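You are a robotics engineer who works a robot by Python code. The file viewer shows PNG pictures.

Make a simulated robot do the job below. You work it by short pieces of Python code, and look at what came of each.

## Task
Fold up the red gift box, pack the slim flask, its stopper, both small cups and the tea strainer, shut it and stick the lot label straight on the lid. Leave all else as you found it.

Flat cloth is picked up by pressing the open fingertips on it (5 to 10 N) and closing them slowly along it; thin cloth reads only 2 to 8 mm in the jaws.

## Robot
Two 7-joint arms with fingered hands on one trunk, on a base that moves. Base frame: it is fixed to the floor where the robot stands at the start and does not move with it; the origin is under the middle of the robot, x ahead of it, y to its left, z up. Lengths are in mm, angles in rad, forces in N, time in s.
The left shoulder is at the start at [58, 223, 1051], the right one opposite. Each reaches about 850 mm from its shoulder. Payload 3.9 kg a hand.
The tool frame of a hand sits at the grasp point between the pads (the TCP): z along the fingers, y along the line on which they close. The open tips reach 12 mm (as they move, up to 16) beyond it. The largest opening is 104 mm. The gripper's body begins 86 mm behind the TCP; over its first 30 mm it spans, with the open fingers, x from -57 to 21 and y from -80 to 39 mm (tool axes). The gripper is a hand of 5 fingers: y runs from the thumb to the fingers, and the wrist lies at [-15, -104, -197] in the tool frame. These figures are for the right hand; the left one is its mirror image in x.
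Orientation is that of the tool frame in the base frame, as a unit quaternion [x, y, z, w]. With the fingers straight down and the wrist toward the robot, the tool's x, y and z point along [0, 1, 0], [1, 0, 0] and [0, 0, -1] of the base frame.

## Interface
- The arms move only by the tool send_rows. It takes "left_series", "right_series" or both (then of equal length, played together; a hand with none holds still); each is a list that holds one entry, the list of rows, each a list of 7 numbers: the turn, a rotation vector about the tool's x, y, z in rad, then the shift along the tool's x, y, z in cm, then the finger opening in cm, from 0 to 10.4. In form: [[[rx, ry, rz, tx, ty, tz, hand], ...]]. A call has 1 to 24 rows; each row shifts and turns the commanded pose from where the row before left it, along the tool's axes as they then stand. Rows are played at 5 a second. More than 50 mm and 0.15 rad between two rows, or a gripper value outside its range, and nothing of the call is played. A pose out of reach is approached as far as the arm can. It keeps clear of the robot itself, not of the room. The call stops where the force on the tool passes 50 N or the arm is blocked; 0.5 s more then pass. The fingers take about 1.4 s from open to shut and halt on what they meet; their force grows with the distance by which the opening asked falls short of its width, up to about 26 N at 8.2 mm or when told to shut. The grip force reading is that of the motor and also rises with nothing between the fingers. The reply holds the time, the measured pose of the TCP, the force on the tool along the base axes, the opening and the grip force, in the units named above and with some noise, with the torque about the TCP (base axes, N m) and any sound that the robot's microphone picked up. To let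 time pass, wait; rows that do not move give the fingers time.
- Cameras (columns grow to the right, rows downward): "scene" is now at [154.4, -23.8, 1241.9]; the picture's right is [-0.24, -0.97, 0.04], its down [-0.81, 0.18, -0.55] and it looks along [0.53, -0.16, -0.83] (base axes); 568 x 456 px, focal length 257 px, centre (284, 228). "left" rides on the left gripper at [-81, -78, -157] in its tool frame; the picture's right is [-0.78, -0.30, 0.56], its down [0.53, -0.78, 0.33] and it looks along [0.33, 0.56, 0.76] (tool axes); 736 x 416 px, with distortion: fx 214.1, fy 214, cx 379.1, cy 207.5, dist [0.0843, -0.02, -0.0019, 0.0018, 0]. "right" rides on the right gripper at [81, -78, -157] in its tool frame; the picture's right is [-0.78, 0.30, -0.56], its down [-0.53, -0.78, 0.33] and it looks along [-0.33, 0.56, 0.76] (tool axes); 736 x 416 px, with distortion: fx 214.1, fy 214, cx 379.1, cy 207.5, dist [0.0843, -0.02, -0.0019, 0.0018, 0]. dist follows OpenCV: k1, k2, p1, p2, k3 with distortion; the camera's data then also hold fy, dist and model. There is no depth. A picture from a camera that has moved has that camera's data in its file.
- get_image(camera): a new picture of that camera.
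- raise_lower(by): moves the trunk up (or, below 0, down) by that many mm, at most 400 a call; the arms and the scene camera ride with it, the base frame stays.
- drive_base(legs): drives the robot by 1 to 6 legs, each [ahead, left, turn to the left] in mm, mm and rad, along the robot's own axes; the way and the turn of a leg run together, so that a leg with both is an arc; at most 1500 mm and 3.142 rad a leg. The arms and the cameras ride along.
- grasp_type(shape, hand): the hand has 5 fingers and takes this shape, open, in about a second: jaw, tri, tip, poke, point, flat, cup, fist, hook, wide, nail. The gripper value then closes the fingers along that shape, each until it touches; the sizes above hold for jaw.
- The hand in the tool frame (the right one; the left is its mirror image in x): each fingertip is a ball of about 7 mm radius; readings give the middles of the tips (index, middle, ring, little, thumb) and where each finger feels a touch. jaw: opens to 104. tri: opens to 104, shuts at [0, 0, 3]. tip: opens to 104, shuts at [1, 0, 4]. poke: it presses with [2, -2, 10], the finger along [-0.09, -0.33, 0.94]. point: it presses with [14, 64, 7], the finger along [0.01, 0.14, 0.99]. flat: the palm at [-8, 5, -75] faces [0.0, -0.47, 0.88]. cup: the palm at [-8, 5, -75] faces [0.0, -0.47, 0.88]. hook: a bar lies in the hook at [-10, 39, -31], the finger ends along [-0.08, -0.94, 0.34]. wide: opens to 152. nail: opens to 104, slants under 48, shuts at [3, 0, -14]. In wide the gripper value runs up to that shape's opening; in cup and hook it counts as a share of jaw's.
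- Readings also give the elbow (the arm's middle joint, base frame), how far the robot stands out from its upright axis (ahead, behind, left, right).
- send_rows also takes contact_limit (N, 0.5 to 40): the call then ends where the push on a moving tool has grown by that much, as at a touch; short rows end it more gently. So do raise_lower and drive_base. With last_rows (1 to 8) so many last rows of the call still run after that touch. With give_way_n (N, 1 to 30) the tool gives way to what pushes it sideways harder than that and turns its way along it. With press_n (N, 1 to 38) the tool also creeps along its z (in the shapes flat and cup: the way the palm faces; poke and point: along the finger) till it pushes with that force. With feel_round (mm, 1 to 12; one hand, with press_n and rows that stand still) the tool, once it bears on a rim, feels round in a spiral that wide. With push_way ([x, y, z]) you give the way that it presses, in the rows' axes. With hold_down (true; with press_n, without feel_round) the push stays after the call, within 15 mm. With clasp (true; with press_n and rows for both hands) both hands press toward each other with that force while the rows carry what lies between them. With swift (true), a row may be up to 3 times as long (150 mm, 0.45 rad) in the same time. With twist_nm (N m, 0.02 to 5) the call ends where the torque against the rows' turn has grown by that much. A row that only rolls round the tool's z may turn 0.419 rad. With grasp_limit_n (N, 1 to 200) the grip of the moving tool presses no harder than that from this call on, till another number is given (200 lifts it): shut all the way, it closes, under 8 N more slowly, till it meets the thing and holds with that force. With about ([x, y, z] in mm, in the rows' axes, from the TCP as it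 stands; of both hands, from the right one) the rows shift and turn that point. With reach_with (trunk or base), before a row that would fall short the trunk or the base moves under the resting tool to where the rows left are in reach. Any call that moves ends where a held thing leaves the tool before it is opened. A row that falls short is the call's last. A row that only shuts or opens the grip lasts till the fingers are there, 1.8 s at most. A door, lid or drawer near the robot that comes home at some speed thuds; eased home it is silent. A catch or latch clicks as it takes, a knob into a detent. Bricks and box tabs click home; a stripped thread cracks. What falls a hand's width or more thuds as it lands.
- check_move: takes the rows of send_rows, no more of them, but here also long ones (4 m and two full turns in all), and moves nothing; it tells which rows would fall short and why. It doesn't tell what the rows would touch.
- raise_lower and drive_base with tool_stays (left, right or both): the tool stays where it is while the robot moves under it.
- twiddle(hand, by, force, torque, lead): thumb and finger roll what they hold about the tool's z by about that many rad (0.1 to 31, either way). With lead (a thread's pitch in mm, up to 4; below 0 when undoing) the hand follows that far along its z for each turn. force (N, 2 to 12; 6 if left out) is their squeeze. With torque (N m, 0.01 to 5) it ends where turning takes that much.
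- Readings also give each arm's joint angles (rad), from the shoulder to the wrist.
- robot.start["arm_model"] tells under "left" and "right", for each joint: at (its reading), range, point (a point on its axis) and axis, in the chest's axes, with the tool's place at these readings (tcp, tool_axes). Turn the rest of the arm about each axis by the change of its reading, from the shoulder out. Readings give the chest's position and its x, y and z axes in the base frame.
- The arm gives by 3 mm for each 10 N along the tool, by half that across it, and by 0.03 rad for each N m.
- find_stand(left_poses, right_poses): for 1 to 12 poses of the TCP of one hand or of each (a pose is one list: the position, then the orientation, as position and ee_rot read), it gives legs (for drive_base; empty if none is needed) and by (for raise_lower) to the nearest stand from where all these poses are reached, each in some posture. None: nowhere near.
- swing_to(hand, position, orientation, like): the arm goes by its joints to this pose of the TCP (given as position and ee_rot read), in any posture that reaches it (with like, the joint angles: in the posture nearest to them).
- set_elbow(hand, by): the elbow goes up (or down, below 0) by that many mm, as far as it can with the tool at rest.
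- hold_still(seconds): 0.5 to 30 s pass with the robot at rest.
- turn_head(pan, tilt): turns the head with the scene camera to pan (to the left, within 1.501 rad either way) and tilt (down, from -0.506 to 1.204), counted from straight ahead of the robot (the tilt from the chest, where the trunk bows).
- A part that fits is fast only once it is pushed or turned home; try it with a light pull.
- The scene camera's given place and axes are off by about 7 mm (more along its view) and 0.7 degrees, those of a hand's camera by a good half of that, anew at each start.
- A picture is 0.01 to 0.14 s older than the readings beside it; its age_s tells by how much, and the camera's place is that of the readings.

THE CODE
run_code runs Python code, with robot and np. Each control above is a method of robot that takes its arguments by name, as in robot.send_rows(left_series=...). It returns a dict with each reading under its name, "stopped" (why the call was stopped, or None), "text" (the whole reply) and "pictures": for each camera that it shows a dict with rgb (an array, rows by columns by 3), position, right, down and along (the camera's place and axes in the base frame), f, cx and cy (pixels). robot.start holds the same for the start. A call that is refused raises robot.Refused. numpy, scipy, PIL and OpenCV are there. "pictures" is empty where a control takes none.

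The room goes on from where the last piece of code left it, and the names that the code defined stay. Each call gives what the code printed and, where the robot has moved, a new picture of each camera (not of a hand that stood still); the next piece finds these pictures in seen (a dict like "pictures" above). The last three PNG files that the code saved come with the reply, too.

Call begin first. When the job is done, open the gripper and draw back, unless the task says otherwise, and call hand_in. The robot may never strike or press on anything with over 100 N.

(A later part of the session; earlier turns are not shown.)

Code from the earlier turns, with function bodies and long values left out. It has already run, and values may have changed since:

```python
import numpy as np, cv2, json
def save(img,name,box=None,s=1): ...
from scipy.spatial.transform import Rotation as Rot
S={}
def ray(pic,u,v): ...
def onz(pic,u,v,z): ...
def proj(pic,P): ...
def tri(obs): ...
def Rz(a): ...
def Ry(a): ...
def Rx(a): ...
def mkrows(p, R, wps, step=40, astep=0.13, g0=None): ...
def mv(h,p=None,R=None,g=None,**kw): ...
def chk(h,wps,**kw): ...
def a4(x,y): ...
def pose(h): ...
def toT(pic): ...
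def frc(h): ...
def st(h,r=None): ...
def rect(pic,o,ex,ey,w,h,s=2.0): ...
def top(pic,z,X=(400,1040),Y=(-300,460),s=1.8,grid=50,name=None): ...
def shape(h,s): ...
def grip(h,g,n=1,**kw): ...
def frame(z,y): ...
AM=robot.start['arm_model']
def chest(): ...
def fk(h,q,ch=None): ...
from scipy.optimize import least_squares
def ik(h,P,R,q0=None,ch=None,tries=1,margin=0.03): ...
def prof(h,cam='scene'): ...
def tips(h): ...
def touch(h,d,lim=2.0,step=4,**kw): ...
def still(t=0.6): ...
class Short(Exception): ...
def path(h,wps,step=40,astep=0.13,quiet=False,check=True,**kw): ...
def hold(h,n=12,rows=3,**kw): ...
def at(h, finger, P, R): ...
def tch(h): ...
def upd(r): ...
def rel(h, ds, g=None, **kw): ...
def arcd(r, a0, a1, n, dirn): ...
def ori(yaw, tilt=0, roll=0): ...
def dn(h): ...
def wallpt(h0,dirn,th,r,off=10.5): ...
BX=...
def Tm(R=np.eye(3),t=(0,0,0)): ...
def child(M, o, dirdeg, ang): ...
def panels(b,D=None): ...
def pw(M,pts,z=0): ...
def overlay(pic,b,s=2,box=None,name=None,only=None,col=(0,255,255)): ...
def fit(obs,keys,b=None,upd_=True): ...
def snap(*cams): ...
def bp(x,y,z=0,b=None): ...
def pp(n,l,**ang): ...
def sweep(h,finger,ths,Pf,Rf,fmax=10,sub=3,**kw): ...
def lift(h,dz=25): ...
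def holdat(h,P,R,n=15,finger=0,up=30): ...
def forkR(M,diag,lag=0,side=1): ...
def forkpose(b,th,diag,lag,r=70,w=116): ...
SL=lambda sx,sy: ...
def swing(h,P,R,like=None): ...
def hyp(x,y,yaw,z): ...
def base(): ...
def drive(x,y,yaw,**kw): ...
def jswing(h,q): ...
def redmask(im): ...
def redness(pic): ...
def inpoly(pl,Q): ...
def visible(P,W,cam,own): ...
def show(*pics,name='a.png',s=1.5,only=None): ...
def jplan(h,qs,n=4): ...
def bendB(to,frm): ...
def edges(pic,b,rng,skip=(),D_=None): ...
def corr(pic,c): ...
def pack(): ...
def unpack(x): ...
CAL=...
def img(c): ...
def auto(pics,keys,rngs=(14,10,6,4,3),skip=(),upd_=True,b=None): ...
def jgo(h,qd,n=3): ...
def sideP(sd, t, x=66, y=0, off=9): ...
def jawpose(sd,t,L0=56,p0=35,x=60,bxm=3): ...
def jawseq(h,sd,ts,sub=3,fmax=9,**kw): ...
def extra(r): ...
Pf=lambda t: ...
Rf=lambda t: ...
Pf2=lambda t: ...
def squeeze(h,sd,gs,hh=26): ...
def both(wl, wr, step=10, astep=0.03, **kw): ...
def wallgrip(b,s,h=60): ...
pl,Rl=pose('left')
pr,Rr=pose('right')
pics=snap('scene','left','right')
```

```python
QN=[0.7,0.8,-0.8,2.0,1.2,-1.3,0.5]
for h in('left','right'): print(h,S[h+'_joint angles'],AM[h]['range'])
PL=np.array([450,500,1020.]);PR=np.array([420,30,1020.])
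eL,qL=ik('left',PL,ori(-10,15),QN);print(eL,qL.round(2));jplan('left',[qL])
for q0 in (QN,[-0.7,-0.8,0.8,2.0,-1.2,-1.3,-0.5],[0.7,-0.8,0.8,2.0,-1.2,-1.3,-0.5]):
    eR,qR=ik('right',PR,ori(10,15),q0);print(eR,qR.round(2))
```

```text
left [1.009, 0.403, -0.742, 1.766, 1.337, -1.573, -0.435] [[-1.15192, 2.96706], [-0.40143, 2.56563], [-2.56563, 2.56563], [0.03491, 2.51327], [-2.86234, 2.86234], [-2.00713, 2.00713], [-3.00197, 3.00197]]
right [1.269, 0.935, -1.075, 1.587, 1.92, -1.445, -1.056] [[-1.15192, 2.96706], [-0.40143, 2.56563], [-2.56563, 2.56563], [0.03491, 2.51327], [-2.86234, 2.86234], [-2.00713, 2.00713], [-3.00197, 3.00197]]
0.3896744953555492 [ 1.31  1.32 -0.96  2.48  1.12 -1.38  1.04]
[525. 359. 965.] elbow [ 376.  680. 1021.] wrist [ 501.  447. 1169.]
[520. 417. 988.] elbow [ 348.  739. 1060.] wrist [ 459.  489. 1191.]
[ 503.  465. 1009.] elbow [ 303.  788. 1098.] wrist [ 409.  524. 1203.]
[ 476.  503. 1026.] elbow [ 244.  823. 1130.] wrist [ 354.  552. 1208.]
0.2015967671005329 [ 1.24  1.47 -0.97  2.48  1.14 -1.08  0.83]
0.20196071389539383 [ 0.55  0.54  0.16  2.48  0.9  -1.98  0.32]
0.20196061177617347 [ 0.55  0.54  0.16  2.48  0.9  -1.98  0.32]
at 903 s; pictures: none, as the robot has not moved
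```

```python
r=upd(robot.raise_lower(by=110));print(r['stopped'],chest()[0]);st('left');st('right')
r=drive(0,290,-5)
pics=[]
for pan,tilt in((-0.9,0.9),(-1.45,1.0)):
    upd(robot.turn_head(pan=pan,tilt=tilt));pics.append(img('scene'))
save(np.hstack([p['rgb'] for p in pics]),'a.png',s=1.6)
```

```text
None [  45.899  299.605 1263.1  ]
left p [ 517.4  289.4 1050.9] z [-0.   -0.01 -1.  ] y [-0.   -1.    0.01] F [-0.4 -0.6 -0.2] gap 39.0 gf 0.1 stop None t 905.2
right p [ 514.9   29.5 1052.8] z [ 0.  0. -1.] y [0. 1. 0.] F [ 0.3 -0.5 -0.4] gap 39.3 gf 0.1 stop None t 905.2
base [ -0.4 296.2  -4.6] None
at 910 s; pictures: scene, right, left, a.png
```

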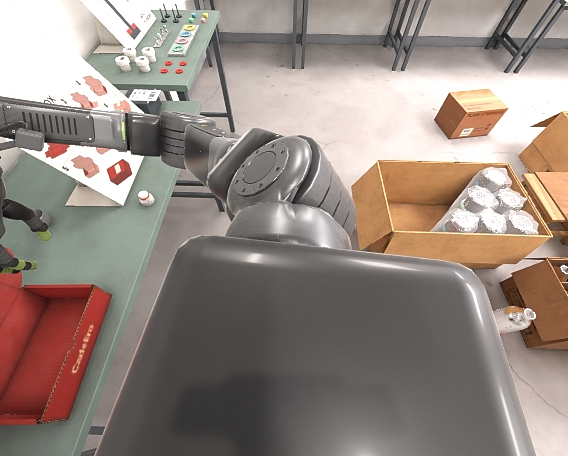

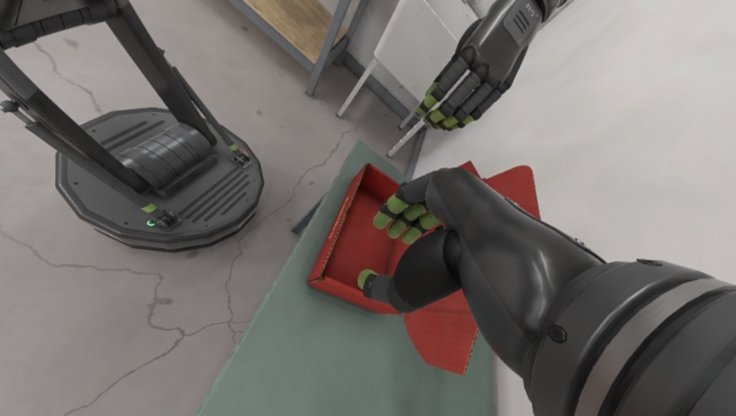

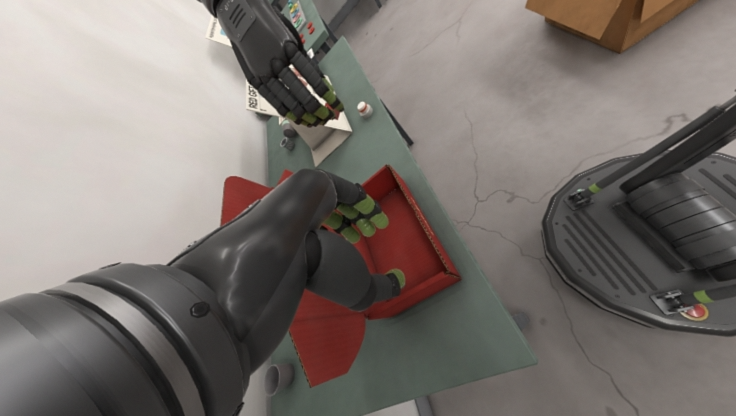

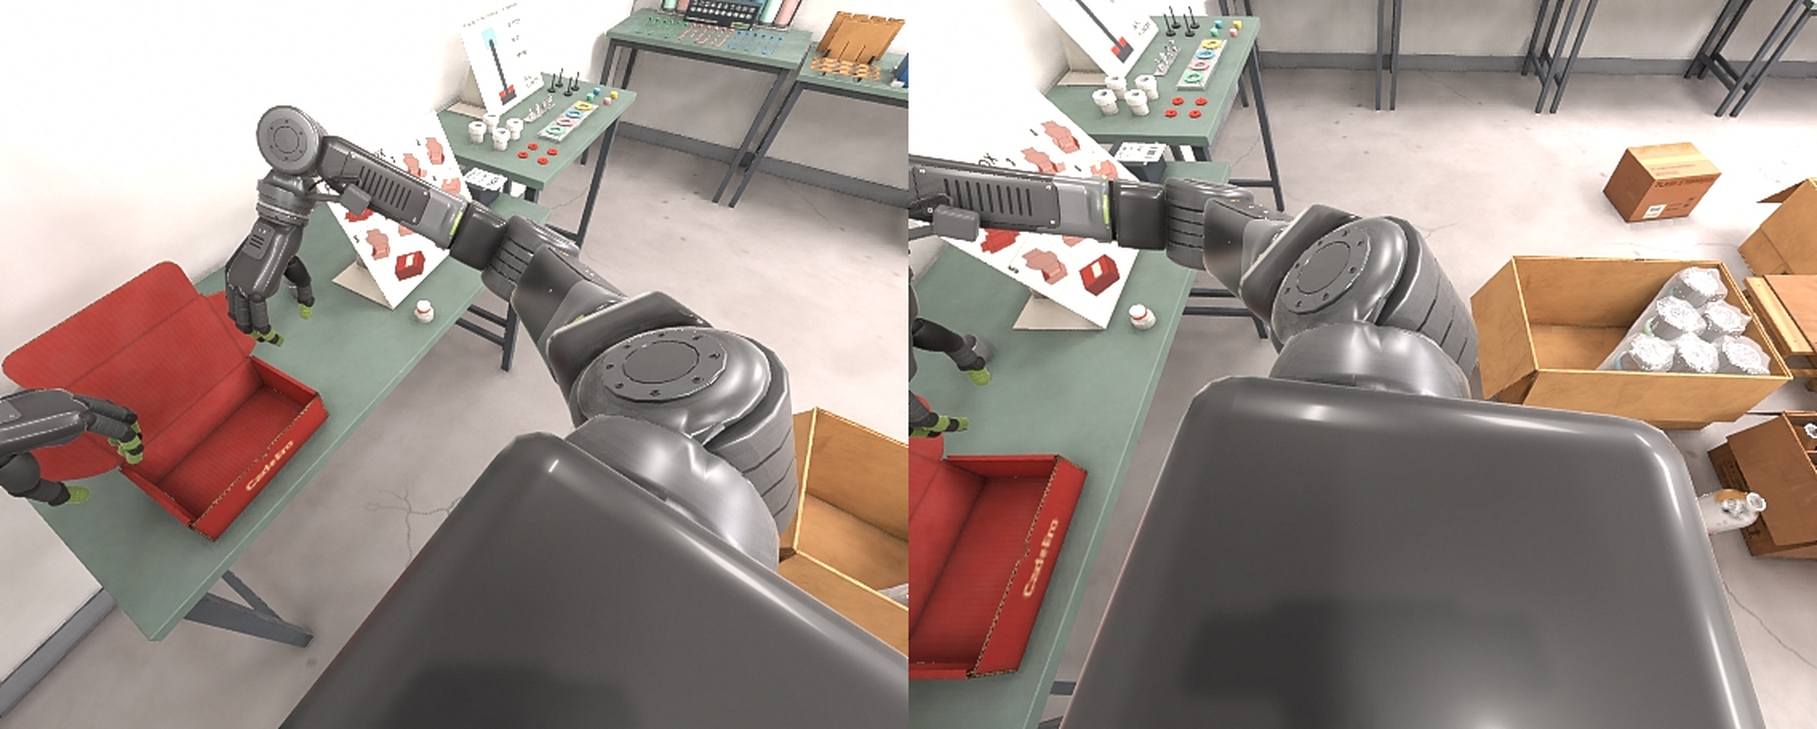

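```python
p2=pics[1];p1=pics[0]
for z in(300,400,500):
    print(z,[onz(p2,u,v,z)[:2].round(0) for u,v in((377,161),(394,231),(352,180),(357,247),(551,236))])
print('leg',onz(p1,507/1.6,368/1.6,0),onz(p2,(1280-909)/1.6,206/1.6,0),'left leg',onz(p1,308/1.6,643/1.6,0))
print(S['stands out'])
l=seen['left'];l=corr(toT(l),CAL['left']);print(onz(l,622,53,0),onz(l,527,8,300),onz(l,700,0,0))
```

```text
300 [array([ -556., -1045.]), array([-564., -517.]), array([-379., -874.]), array([-357., -413.]), array([-1383.,  -519.])]
400 [array([-508., -936.]), array([-516., -453.]), array([-346., -779.]), array([-326., -358.]), array([-1264.,  -455.])]
500 [array([-461., -826.]), array([-468., -389.]), array([-314., -685.]), array([-296., -303.]), array([-1145.,  -391.])]
leg [ 463.511 -840.845    0.   ] [  532.153 -1731.499     0.   ] left leg [448.973 386.119   0.   ]
[540.0, 312.0, 414.0, 520.0]
[-523.506 -452.316    0.   ] [-315.396 -765.683  300.   ] [-811.846 -454.165    0.   ]
at 910 s; pictures: none, as the robot has not moved
```

```python
upd(robot.turn_head(pan=0,tilt=0.9))
c,_=chest();print(c)
PL=np.array([440,480,1060.]);PR=np.array([410,40,1060.])
eL,qL=ik('left',PL,ori(-10,15),QN);print(eL,qL.round(2));jplan('left',[qL])
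eR,qR=ik('right',PR,ori(0,15),QN);print(eR,qR.round(2));jplan('right',[qR])
```

```text
[ -29.037  295.177 1263.4  ]
8.83692061767827e-05 [ 0.59  1.   -0.6   2.4   0.54 -1.41  0.92]
[ 452.  348. 1033.] elbow [ 272.  657. 1092.] wrist [ 426.  440. 1236.]
[ 454.  401. 1028.] elbow [ 238.  701. 1090.] wrist [ 387.  476. 1228.]
[ 451.  447. 1036.] elbow [ 203.  741. 1098.] wrist [ 342.  503. 1224.]
[ 440.  480. 1060.] elbow [ 168.  776. 1117.] wrist [ 293.  521. 1223.]
8.672435226611414e-05 [ 0.6   0.98 -0.61  2.38  0.54 -1.41  0.92]
[ 427.   16. 1028.] elbow [ 163. -174. 1131.] wrist [ 415.  -47. 1243.]
[ 419.   11. 1019.] elbow [ 139. -184. 1122.] wrist [ 368.  -21. 1234.]
[ 416.   19. 1028.] elbow [ 114. -194. 1117.] wrist [ 316.    4. 1228.]
[ 410.   40. 1060.] elbow [  90. -203. 1116.] wrist [ 258.   25. 1224.]
at 912 s; pictures: scene
```

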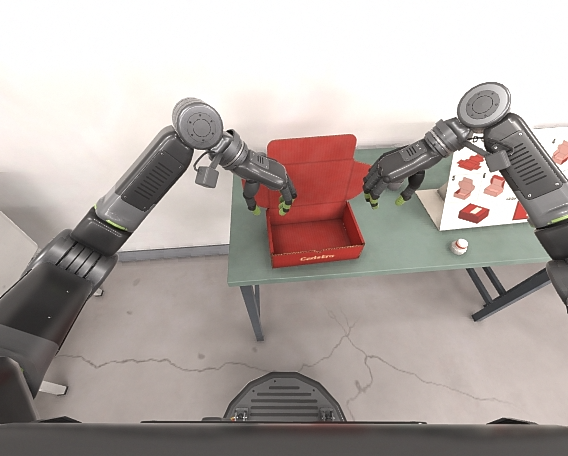

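```python
jgo('left',qL,2);jgo('right',qR,2)
QNL,QNR=qL.copy(),qR.copy()
drive(40,-150,0)
s1=snap('scene')
drive(110,-640,0)
upd(robot.turn_head(pan=0,tilt=0.7))
s2=snap('scene');print(S['stands out'])
save(np.hstack([s1['rgb'],s2['rgb']]),'a.png',s=1.6)
```

```text
left p [ 439.7  480.  1060.1] z [ 0.26 -0.04 -0.97] y [ 0.95 -0.17  0.26] F [-0.3  0.2 -0.4] gap 39.0 gf 0.1 stop None t 915.6
[0.588, 1.018, -0.613, 2.4, 0.541, -1.389, 0.929]
right p [ 407.1   41.9 1059.1] z [ 0.26 -0.   -0.97] y [0.97 0.   0.26] F [-0.7 -0.1  0.6] gap 39.3 gf 0.1 stop None t 919.7
[0.588, 0.958, -0.597, 2.379, 0.522, -1.429, 0.901]
base [  36.1 -148.    -0.5] None
base [ 108.7 -633.6   -0.3] None
[484.0, 313.0, 571.0, 560.0]
at 928 s; pictures: scene, right, left, a.png
```

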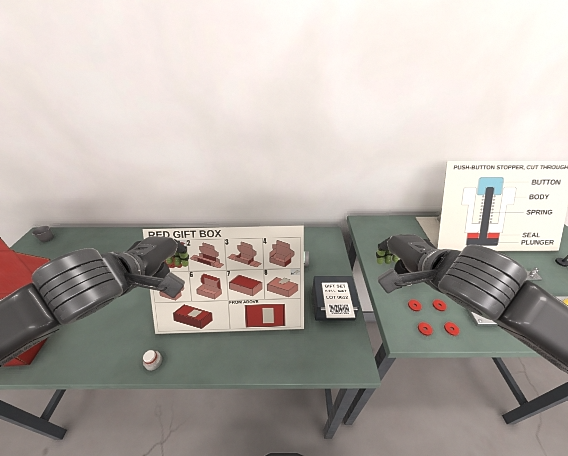

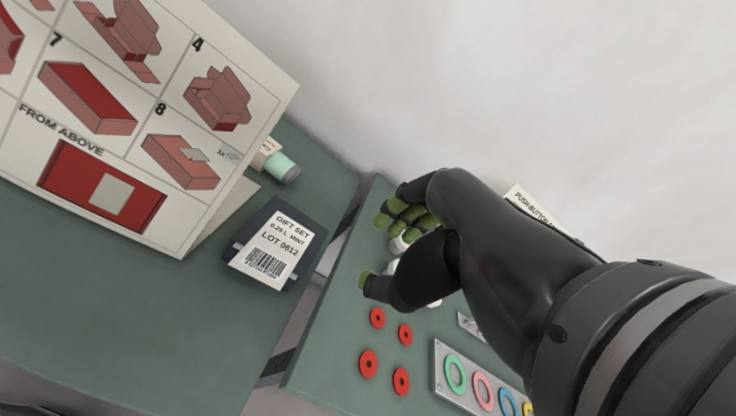

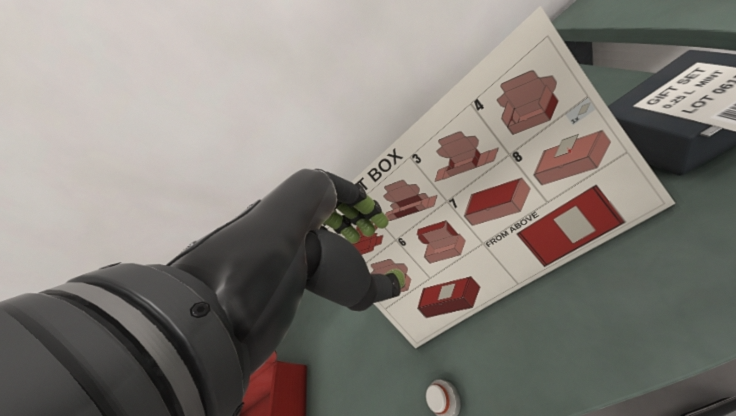

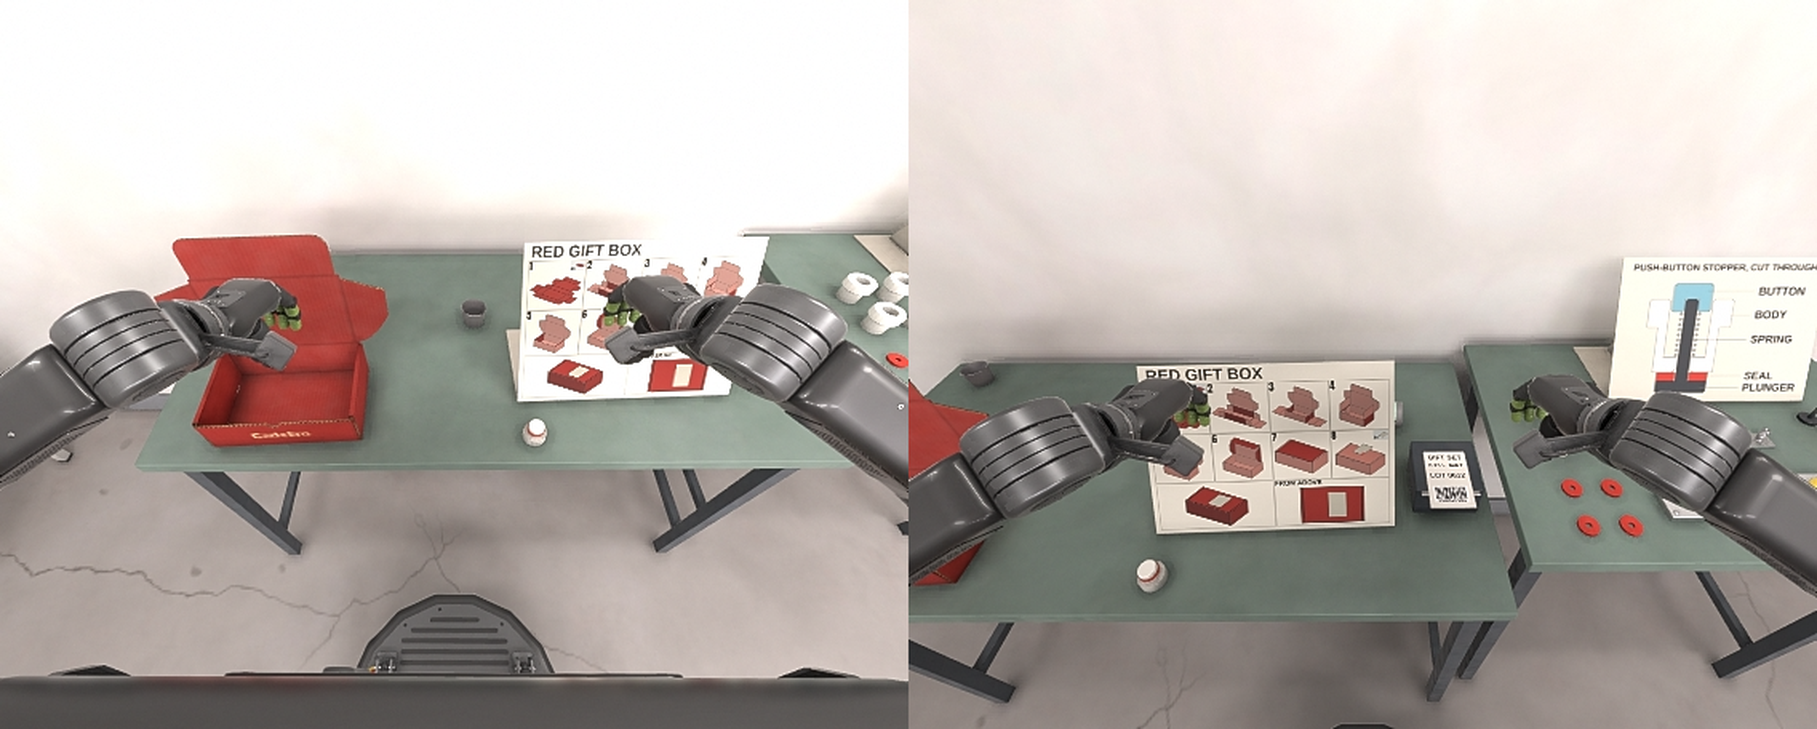

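```python
a0=snap('right')
R=ori(45,20);P=np.array([800,-780,1130.])
e,q=ik('right',P,R);print(e,q.round(2))
path('right',[(np.array([600,-850,1130.]),ori(20,20)),(P,R)])
a1=snap('right')
save(a1['rgb'],'a.png',s=2)
```

```text
0.000339918516504389 [ 1.19  0.31 -0.45  0.95  1.14 -1.18 -0.59]
right p [ 800.2 -781.1 1130.7] z [ 0.24  0.24 -0.94] y [0.67 0.66 0.34] F [ 0.2 -0.1  0.5] gap 39.3 gf 0.0 stop None t 930.2
at 930 s; pictures: scene, right, a.png
```

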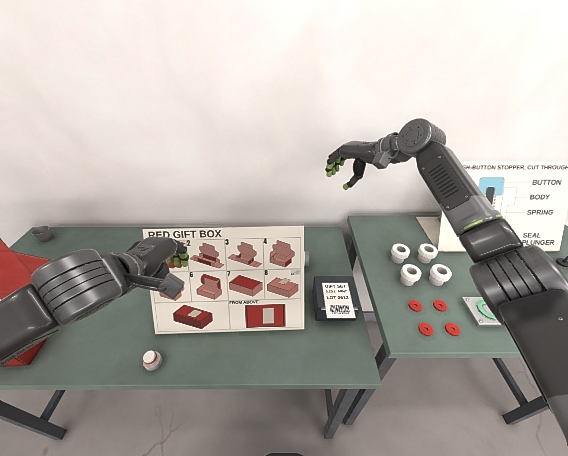

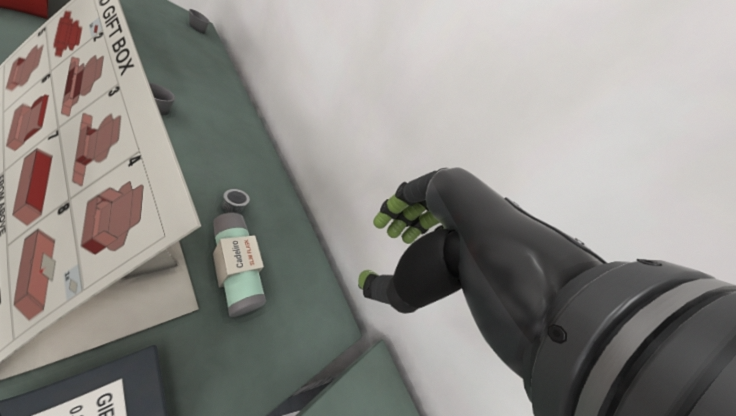

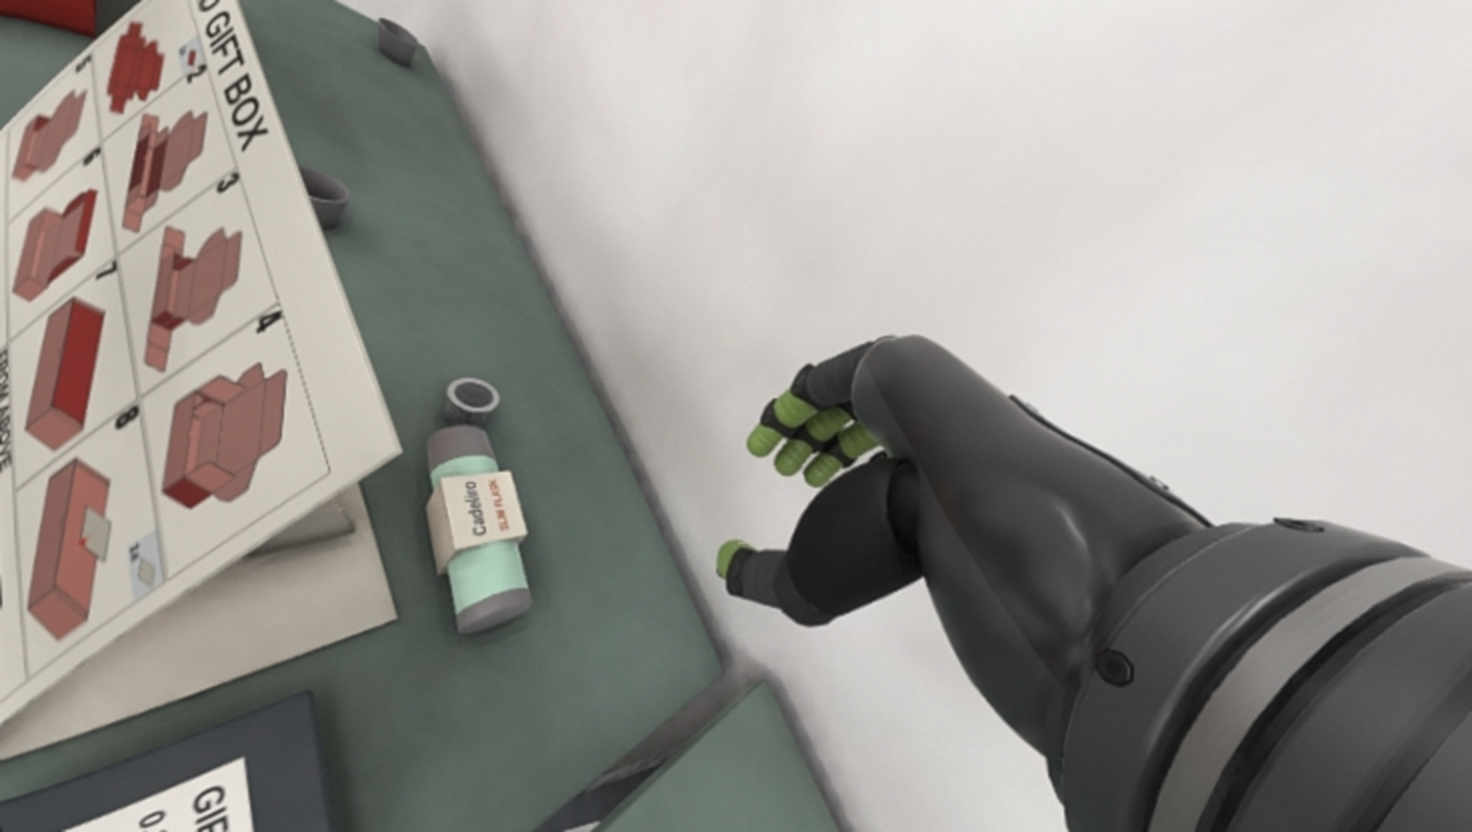

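```python
R2=ori(70,15);P2=np.array([850,-720,1000.])
e,q=ik('right',P2,R2);print(e,q.round(2));print(fk('right',q)[2][3].round(0),fk('right',q)[2][5].round(0), (P2+R2@[81,-78,-157]).round(0))
path('right',[(P2+[-20,-30,100],R2),(P2,R2)])
a2=snap('right')
save(a2['rgb'],'a.png',s=2)
save(a1['rgb'],'b.png',box=(170,160,330,330),s=6)
```

```text
0.46835393234499106 [ 1.37  0.04 -0.69  0.13  1.59 -1.04 -1.44]
[ 445. -857. 1212.] [ 744. -858. 1165.] [ 734. -801. 1131.]
Traceback (most recent call last):
  File "code116", line 3, in <module>
    path('right',[(P2+[-20,-30,100],R2),(P2,R2)])
    ~~~~^^^^^^^^^^^^^^^^^^^^^^^^^^^^^^^^^^^^^^^^^
  File "code22", line 16, in path
    if 'every row is in reach' not in t: raise Short(t.split('\n')[0])
                                         ^^^^^^^^^^^^^^^^^^^^^^^^^^^^^
Short: right hand would fall short: row 3, 4, 5, 6, 7 (row 3: the arm is stretched; short by 10.0 mm and 0.07 rad; no clear posture reaches the last pose from here; it does with the base 100.0 mm ahead and 0.0 to the left and the trunk moved by -150.0; with reach_with the robot looks for a place from which the rows are in reach)
at 930 s; pictures: scene
```

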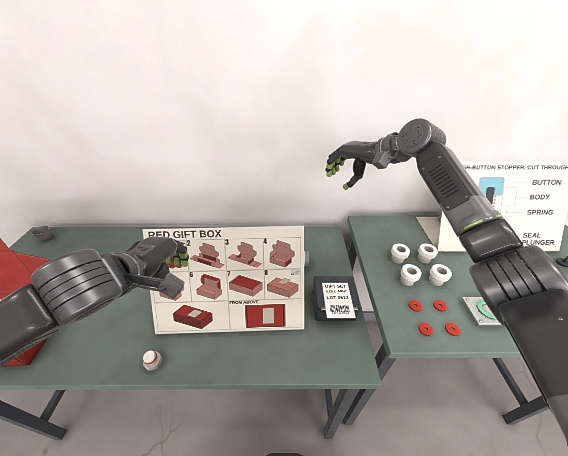

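```python
save(a1['rgb'],'b.png',box=(190,175,290,325),s=7)
for z in(830,835,840):
    C=[onz(a1,u/2,v/2,z) for u,v in((443,478),(511,471),(526,536),(455,548))];print(z,np.round(C,0)[:,:2].tolist())
print([onz(a1,u/2,v/2,780).round(0) for u,v in((428,505),(440,574),(397,619))])
print('card corner',tri([(a1,401/2,452/2),(a0,299,86),(s2,303,226)]))
```

```text
830 [[789.0, -589.0], [845.0, -592.0], [837.0, -664.0], [783.0, -657.0]]
835 [[788.0, -592.0], [842.0, -595.0], [835.0, -666.0], [782.0, -659.0]]
840 [[786.0, -594.0], [840.0, -598.0], [833.0, -667.0], [780.0, -661.0]]
[array([ 788., -589.,  780.]), array([ 783., -659.,  780.]), array([ 750., -685.,  780.])]
card corner (array([ 708.828, -684.484, 1042.25 ]), [1.2, 1.2, 0.2])
at 930 s; pictures: b.png
```

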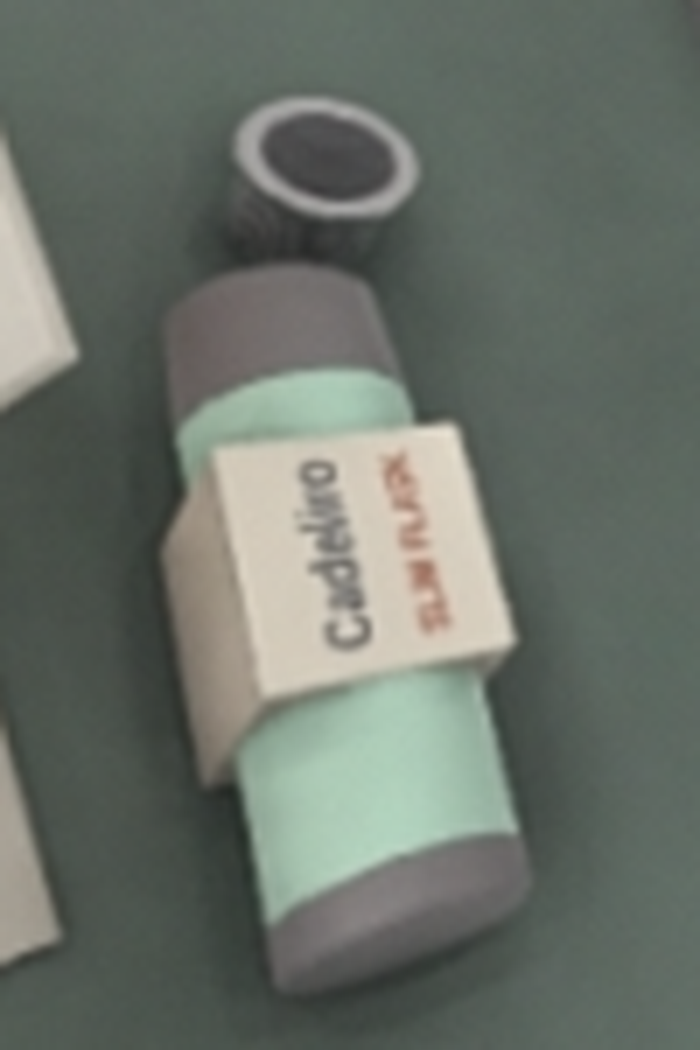

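```python
CARD0=np.array([545,-688,780.]);CARDu=np.array([709-545,0,1042-780.]);CARDv=np.array([0,420,0.])
def drect(p,o=CARD0,u=CARDu,v=CARDv):
    d=p-o;a=np.clip(d@u/(u@u),0,1);b=np.clip(d@v/(v@v),0,1);return np.linalg.norm(d-a*u-b*v)
def clear(h,q,ch=None,f=drect):
    P,R,pts,_=fk(h,q,ch);el,wr=pts[3],pts[5];s=1 if h=='right' else -1
    fa=min(f(el+(wr-el)*t) for t in np.linspace(0,1,9))
    hb=min(f(wr+(P+R@[-15*s,-20,-100]-wr)*t) for t in np.linspace(0,1,5))
    return dict(wrist=round(f(wr)),fore=round(fa),hand=round(hb),cam=round(f(P+R@[81*s,-78,-157])),el=el.round(0).tolist())
Pg=np.array([811,-633,818.])
for roll in(35,):
  Rg=ori(-5,0,roll);print('z',Rg[:,2].round(2))
  for st_ in((150,-640,0,1000),(150,-700,20,1050),(140,-760,30,1050),(140,-760,45,1100),(130,-800,45,1150),(150,-660,45,1100)):
    ch=hyp(*st_)
    e,q=ik('right',Pg,Rg,QN,ch);print(st_,'%.3f'%e,q.round(2),clear('right',q,ch))
```

```text
z [ 0.05  0.57 -0.82]
(150, -640, 0, 1000) 0.000 [ 1.23  0.27 -0.72  1.56  0.67 -1.28  1.1 ] {'wrist': 66, 'fore': 66, 'hand': 66, 'cam': 45, 'el': [506.0, -935.0, 825.0]}
(150, -700, 20, 1050) 0.000 [ 0.91  0.55 -0.55  1.72  0.55 -1.25  1.25] {'wrist': 66, 'fore': 66, 'hand': 66, 'cam': 45, 'el': [530.0, -968.0, 844.0]}
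(140, -760, 30, 1050) 0.000 [ 0.86  0.62 -0.48  1.75  0.48 -1.28  1.35] {'wrist': 66, 'fore': 66, 'hand': 66, 'cam': 45, 'el': [556.0, -986.0, 844.0]}
(140, -760, 45, 1100) 0.000 [ 0.37  0.78 -0.1   1.84  0.45 -1.18  1.37] {'wrist': 66, 'fore': 66, 'hand': 66, 'cam': 45, 'el': [544.0, -993.0, 875.0]}
(130, -800, 45, 1150) 0.000 [ 0.46  0.68 -0.3   1.59  0.35 -1.03  1.4 ] {'wrist': 66, 'fore': 66, 'hand': 66, 'cam': 45, 'el': [531.0, -998.0, 920.0]}
(150, -660, 45, 1100) 0.000 [ 0.07  0.66  0.37  1.97  0.58 -1.22  1.04] {'wrist': 66, 'fore': 66, 'hand': 66, 'cam': 45, 'el': [488.0, -927.0, 842.0]}
at 930 s; pictures: none, as the robot has not moved
```

```python
def ike(h,P,R,ez,q0=None,ch=None,margin=0.05):
    rng=np.array(AM[h]['range']);lo=rng[:,0]+margin;hi=rng[:,1]-margin
    ch=ch if ch is not None else chest()
    qs=np.clip(np.array(S[h+'_joint angles'] if q0 is None else q0),lo+1e-3,hi-1e-3)
    def f(q):
        p,r,pts,_=fk(h,q,ch)
        return np.r_[(p-P)/100,Rot.from_matrix(r@R.T).as_rotvec()*2,(pts[3][2]-ez)/3000,0.003*(q-qs)]
    s=least_squares(f,qs,bounds=(lo,hi),max_nfev=80)
    return np.linalg.norm(s.fun[:6]),s.x
for tilt in(-10,):
  Rg=ori(-5,tilt,35);print('z',Rg[:,2].round(2))
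  for st_ in((140,-760,30,1150),(140,-760,45,1180),(140,-740,45,1230),(130,-800,45,1180),(130,-800,60,1200)):
    ch=hyp(*st_)
    for ez in(950,1050):
        e,q=ike('right',Pg,Rg,ez,QN,ch);print(st_,'%.3f'%e,q.round(2),clear('right',q,ch))
```

```text
z [-0.12  0.58 -0.81]
(140, -760, 30, 1150) 0.000 [ 0.79  0.57 -0.62  1.34  0.71 -0.98  1.15] {'wrist': 88, 'fore': 88, 'hand': 88, 'cam': 64, 'el': [529.0, -984.0, 950.0]}
(140, -760, 30, 1150) 0.000 [ 1.2   0.78 -1.4   1.34  0.95 -0.68  1.52] {'wrist': 88, 'fore': 88, 'hand': 88, 'cam': 64, 'el': [576.0, -1013.0, 1049.0]}
(140, -760, 45, 1180) 0.000 [ 0.37  0.71 -0.18  1.5   0.65 -0.98  1.14] {'wrist': 88, 'fore': 88, 'hand': 88, 'cam': 64, 'el': [528.0, -983.0, 950.0]}
(140, -760, 45, 1180) 0.000 [ 0.69  1.06 -0.9   1.5   0.79 -0.7   1.57] {'wrist': 88, 'fore': 88, 'hand': 88, 'cam': 64, 'el': [586.0, -1019.0, 1049.0]}
(140, -740, 45, 1230) 0.000 [ 0.28  0.43  0.15  1.39  0.53 -1.    0.78] {'wrist': 88, 'fore': 88, 'hand': 88, 'cam': 64, 'el': [474.0, -917.0, 951.0]}
(140, -740, 45, 1230) 0.000 [ 0.43  0.93 -0.61  1.39  0.75 -0.66  1.37] {'wrist': 88, 'fore': 88, 'hand': 88, 'cam': 64, 'el': [555.0, -998.0, 1050.0]}
(130, -800, 45, 1180) 0.000 [ 0.49  0.64 -0.25  1.39  0.59 -0.98  1.14] {'wrist': 88, 'fore': 88, 'hand': 88, 'cam': 64, 'el': [529.0, -984.0, 950.0]}
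(130, -800, 45, 1180) 0.000 [ 0.84  0.96 -1.04  1.39  0.79 -0.7   1.59] {'wrist': 88, 'fore': 88, 'hand': 88, 'cam': 64, 'el': [589.0, -1020.0, 1049.0]}
(130, -800, 60, 1200) 0.000 [ 0.05  0.68  0.23  1.56  0.58 -0.98  1.11] {'wrist': 88, 'fore': 88, 'hand': 88, 'cam': 64, 'el': [524.0, -980.0, 950.0]}
(130, -800, 60, 1200) 0.000 [ 0.06  1.1  -0.24  1.56  0.69 -0.71  1.6 ] {'wrist': 88, 'fore': 88, 'hand': 88, 'cam': 64, 'el': [592.0, -1022.0, 1050.0]}
at 930 s; pictures: none, as the robot has not moved
```

```python
drive(130,-760,40,tool_stays='right');st('left');st('right')
r=upd(robot.raise_lower(by=-80,tool_stays='right'));print(r['stopped'],chest()[0]);st('left');st('right')
upd(robot.turn_head(pan=-0.6,tilt=0.7))
print(clear('right',np.array(S['right_joint angles'])),S['right_joint angles'])
```

```text
base [ 126.3 -758.1   40.2] None
left p [ 309.2 -315.6 1061.2] z [ 0.21  0.15 -0.96] y [0.79 0.55 0.26] F [-0.3  0.3 -0.2] gap 39.0 gf 0.2 stop None t 936.5
right p [ 799.7 -778.9 1130.6] z [ 0.24  0.25 -0.94] y [0.67 0.66 0.35] F [-0.3  0.2 -0.8] gap 39.3 gf 0.1 stop None t 936.5
None [ 115.816 -772.24  1184.4  ]
left p [ 309.1 -317.4  980.9] z [ 0.21  0.15 -0.96] y [0.79 0.55 0.26] F [-0.4  0.8  0.2] gap 39.0 gf 0.1 stop None t 938.5
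right p [ 799.8 -778.6 1131.2] z [ 0.24  0.25 -0.94] y [0.66 0.66 0.35] F [-0.   0.7 -0.2] gap 39.3 gf 0.0 stop None t 938.5
{'wrist': 324, 'fore': 324, 'hand': 233, 'cam': 251, 'el': [533.0, -1132.0, 1157.0]} [0.703, 1.431, -0.264, 1.838, 1.328, -1.023, 0.267]
at 940 s; pictures: scene, left
```

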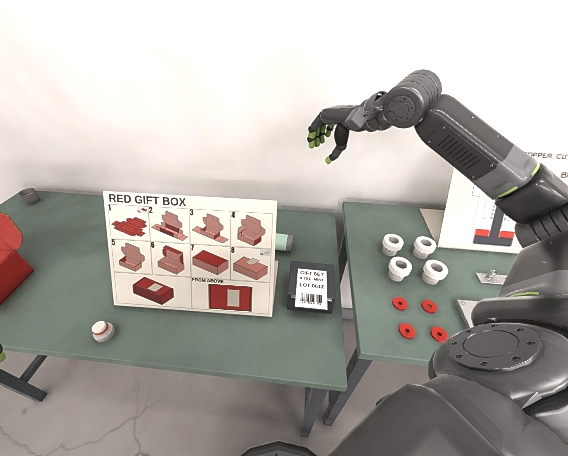

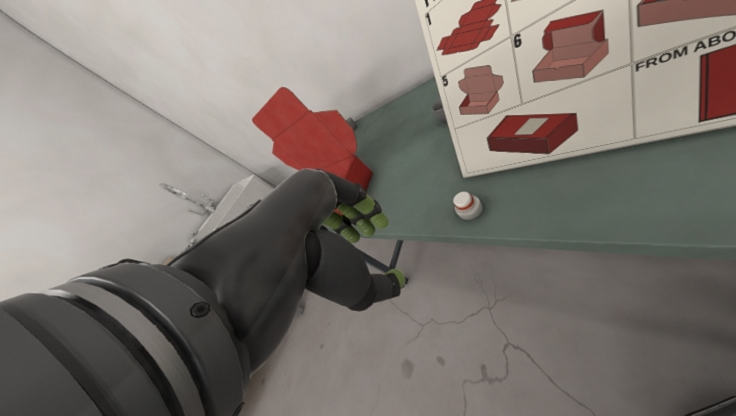

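```python
Rg=ori(-5,-10,35)
path('right',[(np.array([840,-830,1030.]),Rg,9.0)])
print(clear('right',np.array(S['right_joint angles'])),S['right_joint angles'])
path('right',[(np.array([835,-750,930.]),Rg)])
print(clear('right',np.array(S['right_joint angles'])),S['right_joint angles'])
a2=snap('right');save(a2['rgb'],'a.png',s=2)
```

```text
right p [ 840.1 -827.3 1028.9] z [-0.12  0.58 -0.8 ] y [ 0.99  0.01 -0.14] F [ 0.1 -0.1 -0.3] gap 90.5 gf 0.1 stop None t 942.7
{'wrist': 310, 'fore': 310, 'hand': 248, 'cam': 250, 'el': [523.0, -1143.0, 1159.0]} [0.466, 1.478, -0.311, 1.588, 1.497, -0.939, 0.986]
right p [ 832.6 -749.6  927.8] z [-0.13  0.58 -0.81] y [ 0.99  0.01 -0.14] F [-0.7  0.6  0.2] gap 90.5 gf 0.0 stop None t 944.2
{'wrist': 200, 'fore': 200, 'hand': 174, 'cam': 133, 'el': [542.0, -1094.0, 1077.0]} [0.525, 1.183, -0.435, 1.576, 1.134, -0.913, 1.133]
at 944 s; pictures: scene, right, a.png
```

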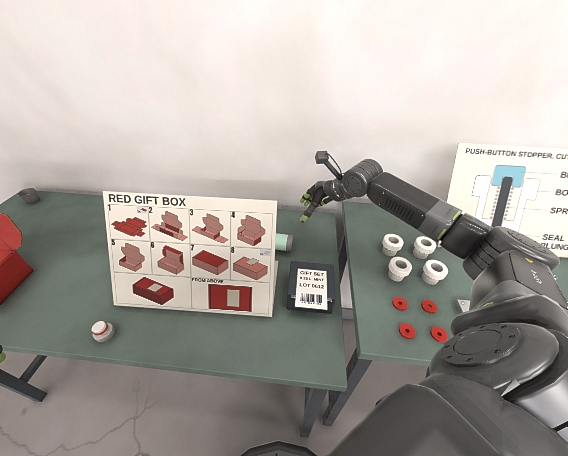

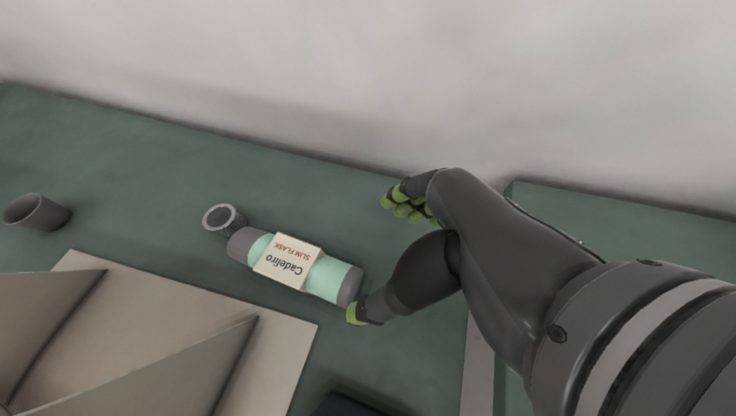

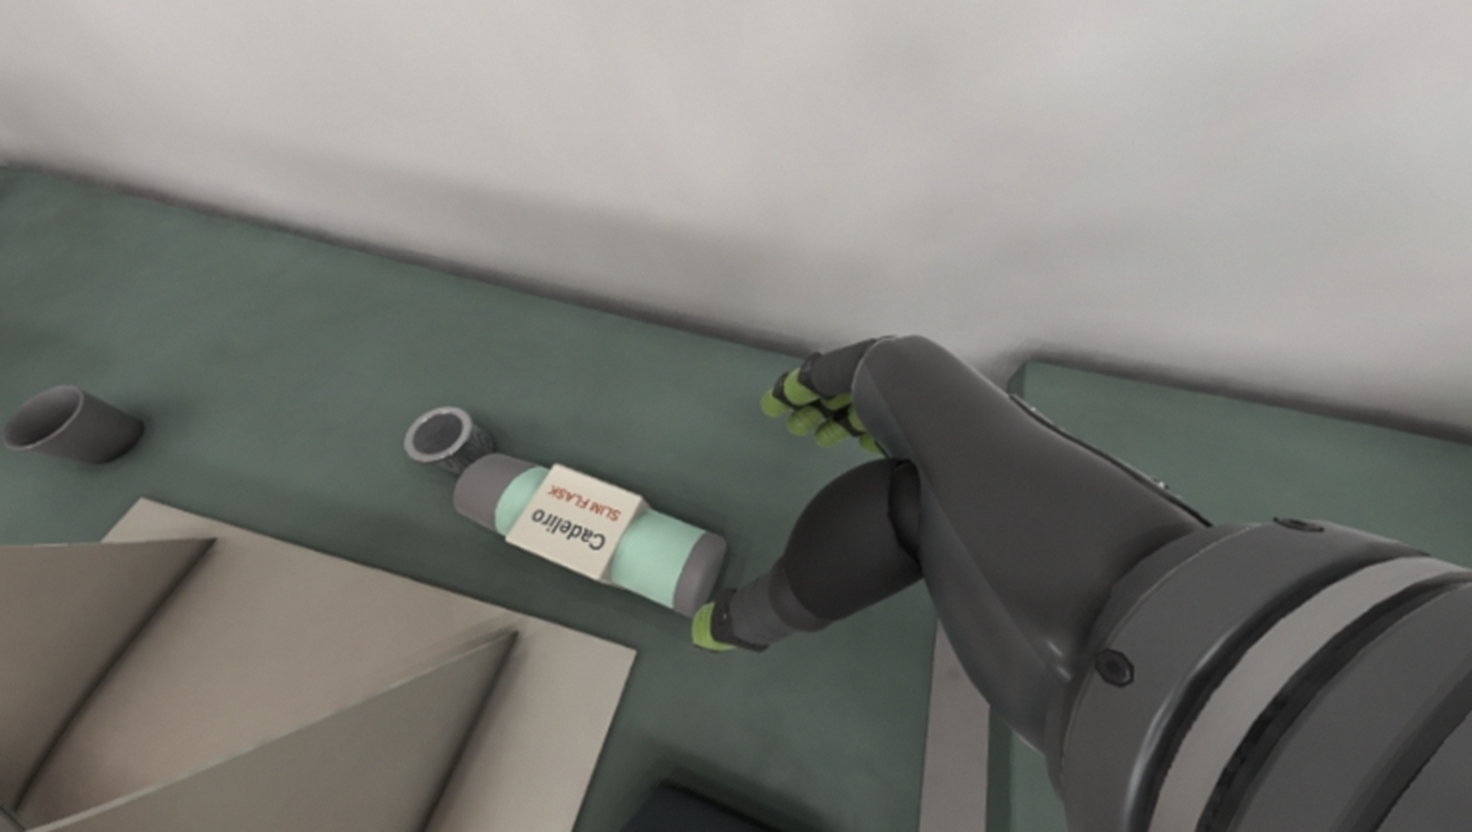

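```python
c1=[(443,478),(511,471),(526,536),(455,548)];c2=[(505,541),(554,463),(641,496),(599,579)]
for u,v in zip(c1,c2): print(tri([(a1,u[0]/2-.25,u[1]/2-.25),(a2,v[0]/2-.25,v[1]/2-.25)]))
print('strainer',tri([(a1,472/2-.25,396/2-.25),(a2,438/2-.25,434/2-.25)]))
print('prop foot',onz(a2,258,316,783),onz(a2,106.5,270,783),onz(a1,353/2,533/2,783),'plate',onz(a2,318,326,782),onz(a2,71,249,782))
# prop's sloping edge: intersect with plane Y=const
def ony(pic,u,v,Y):
    d=ray(pic,u,v);d=d[1] if isinstance(d,tuple) else d;o=np.array(pic['position']);return o+d*(Y-o[1])/d[1]
Yp=onz(a2,258,316,783)[1]
print([ony(a2,u/2,v/2,Yp).round(0) for u,v in((300,718),(20,830))])
print('flask ends',onz(a2,712/2,577/2,807),onz(a1,496/2,613/2,807))
```

```text
(array([ 785.523, -594.515,  841.244]), [0.0, 0.0])
(array([ 839.878, -596.622,  840.612]), [0.7, 0.7])
(array([ 837.007, -661.906,  832.162]), [2.0, 2.0])
(array([ 782.139, -657.916,  832.891]), [0.1, 0.1])
strainer (array([ 840.868, -485.009,  817.324]), [1.1, 1.1])
prop foot [ 735.955 -599.626  783.   ] [ 726.498 -348.183  783.   ] [ 735.19  -603.744  783.   ] plate [ 748.607 -683.608  782.   ] [ 735.453 -264.525  782.   ]
[array([ 703., -600.,  905.]), array([ 681., -600.,  972.])]
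flask ends [ 805.241 -720.501  807.   ] [ 805.579 -716.376  807.   ]
at 944 s; pictures: none, as the robot has not moved
```

```python
Rg=ori(-3.5,-8,35)
path('right',[(np.array([813,-670,875.]),Rg,8.6)],step=25)
print(clear('right',np.array(S['right_joint angles'])))
path('right',[(np.array([811,-632,819.]),Rg)],step=8,contact_limit=3)
print(clear('right',np.array(S['right_joint angles'])),tips('right').round(0),tch('right'))
```

```text
right p [ 812.1 -669.   877.7] z [-0.11  0.58 -0.81] y [ 0.99  0.02 -0.12] F [ 0.4 -0.1  0.1] gap 87.1 gf 0.0 stop None t 945.5
{'wrist': 110, 'fore': 110, 'hand': 103, 'cam': 50, 'el': [547.0, -1038.0, 1025.0]}
right p [ 812.3 -633.9  817. ] z [-0.11  0.58 -0.81] y [ 0.99  0.02 -0.12] F [ 0.3  0.3 -0.7] gap 87.1 gf 0.0 stop None t 949.5
{'wrist': 87, 'fore': 87, 'hand': 87, 'cam': 60, 'el': [543.0, -1001.0, 996.0]} [[ 861. -626.  811.]
 [ 861. -640.  803.]
 [ 861. -655.  795.]
 [ 863. -677.  799.]
 [ 762. -633.  821.]] None
at 949 s; pictures: scene, right
```

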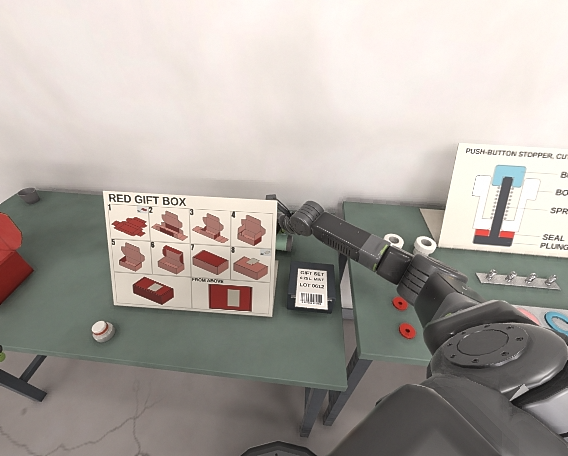

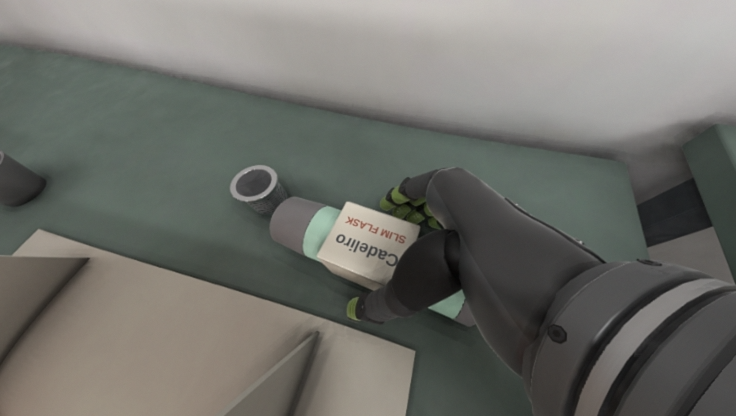

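```python
path('right',[(np.array([811,-627,818.]),Rg)],step=8,contact_limit=3)
r=grip('right',0,grasp_limit_n=16);st('right');print(extra(r),tips('right').round(0),tch('right'))
Pgr=pose('right')
a3=snap('right')
r=rel('right',[(0,-2,5)]*5);r=still(0.6);st('right');print(extra(r),tch('right'))
a4=snap('right')
save(np.hstack([a3['rgb'][130:380,200:520],a4['rgb'][130:380,200:520]]),'a.png',s=2.5)
```

```text
right p [ 811.8 -625.1  817.4] z [-0.1   0.57 -0.82] y [ 0.99  0.02 -0.11] F [-0.5 -0.3 -0.8] gap 87.1 gf 0.2 stop None t 950.1
right p [ 812.3 -625.6  817.5] z [-0.1   0.57 -0.82] y [ 0.99  0.02 -0.11] F [ 0.5 -0.   0.4] gap 56.4 gf 0.0 stop None t 952.1
[] [[ 843. -618.  814.]
 [ 846. -632.  804.]
 [ 843. -648.  798.]
 [ 834. -668.  801.]
 [ 773. -624.  819.]] [None, None, None, [-39.7, 20.4, -10.2], [0.5, -32.9, 1.6]]
right p [ 811.8 -637.9  843.3] z [-0.1   0.57 -0.82] y [ 0.99  0.02 -0.11] F [-0.3 -0.3 -2. ] gap 49.0 gf 15.8 stop None t 954.1
[] [[5.8, 27.4, 4.4], [-11.0, 25.9, 4.4], [-26.7, 25.1, 1.2], None, [0.1, -30.2, 1.7]]
at 954 s; pictures: scene, right, a.png
```

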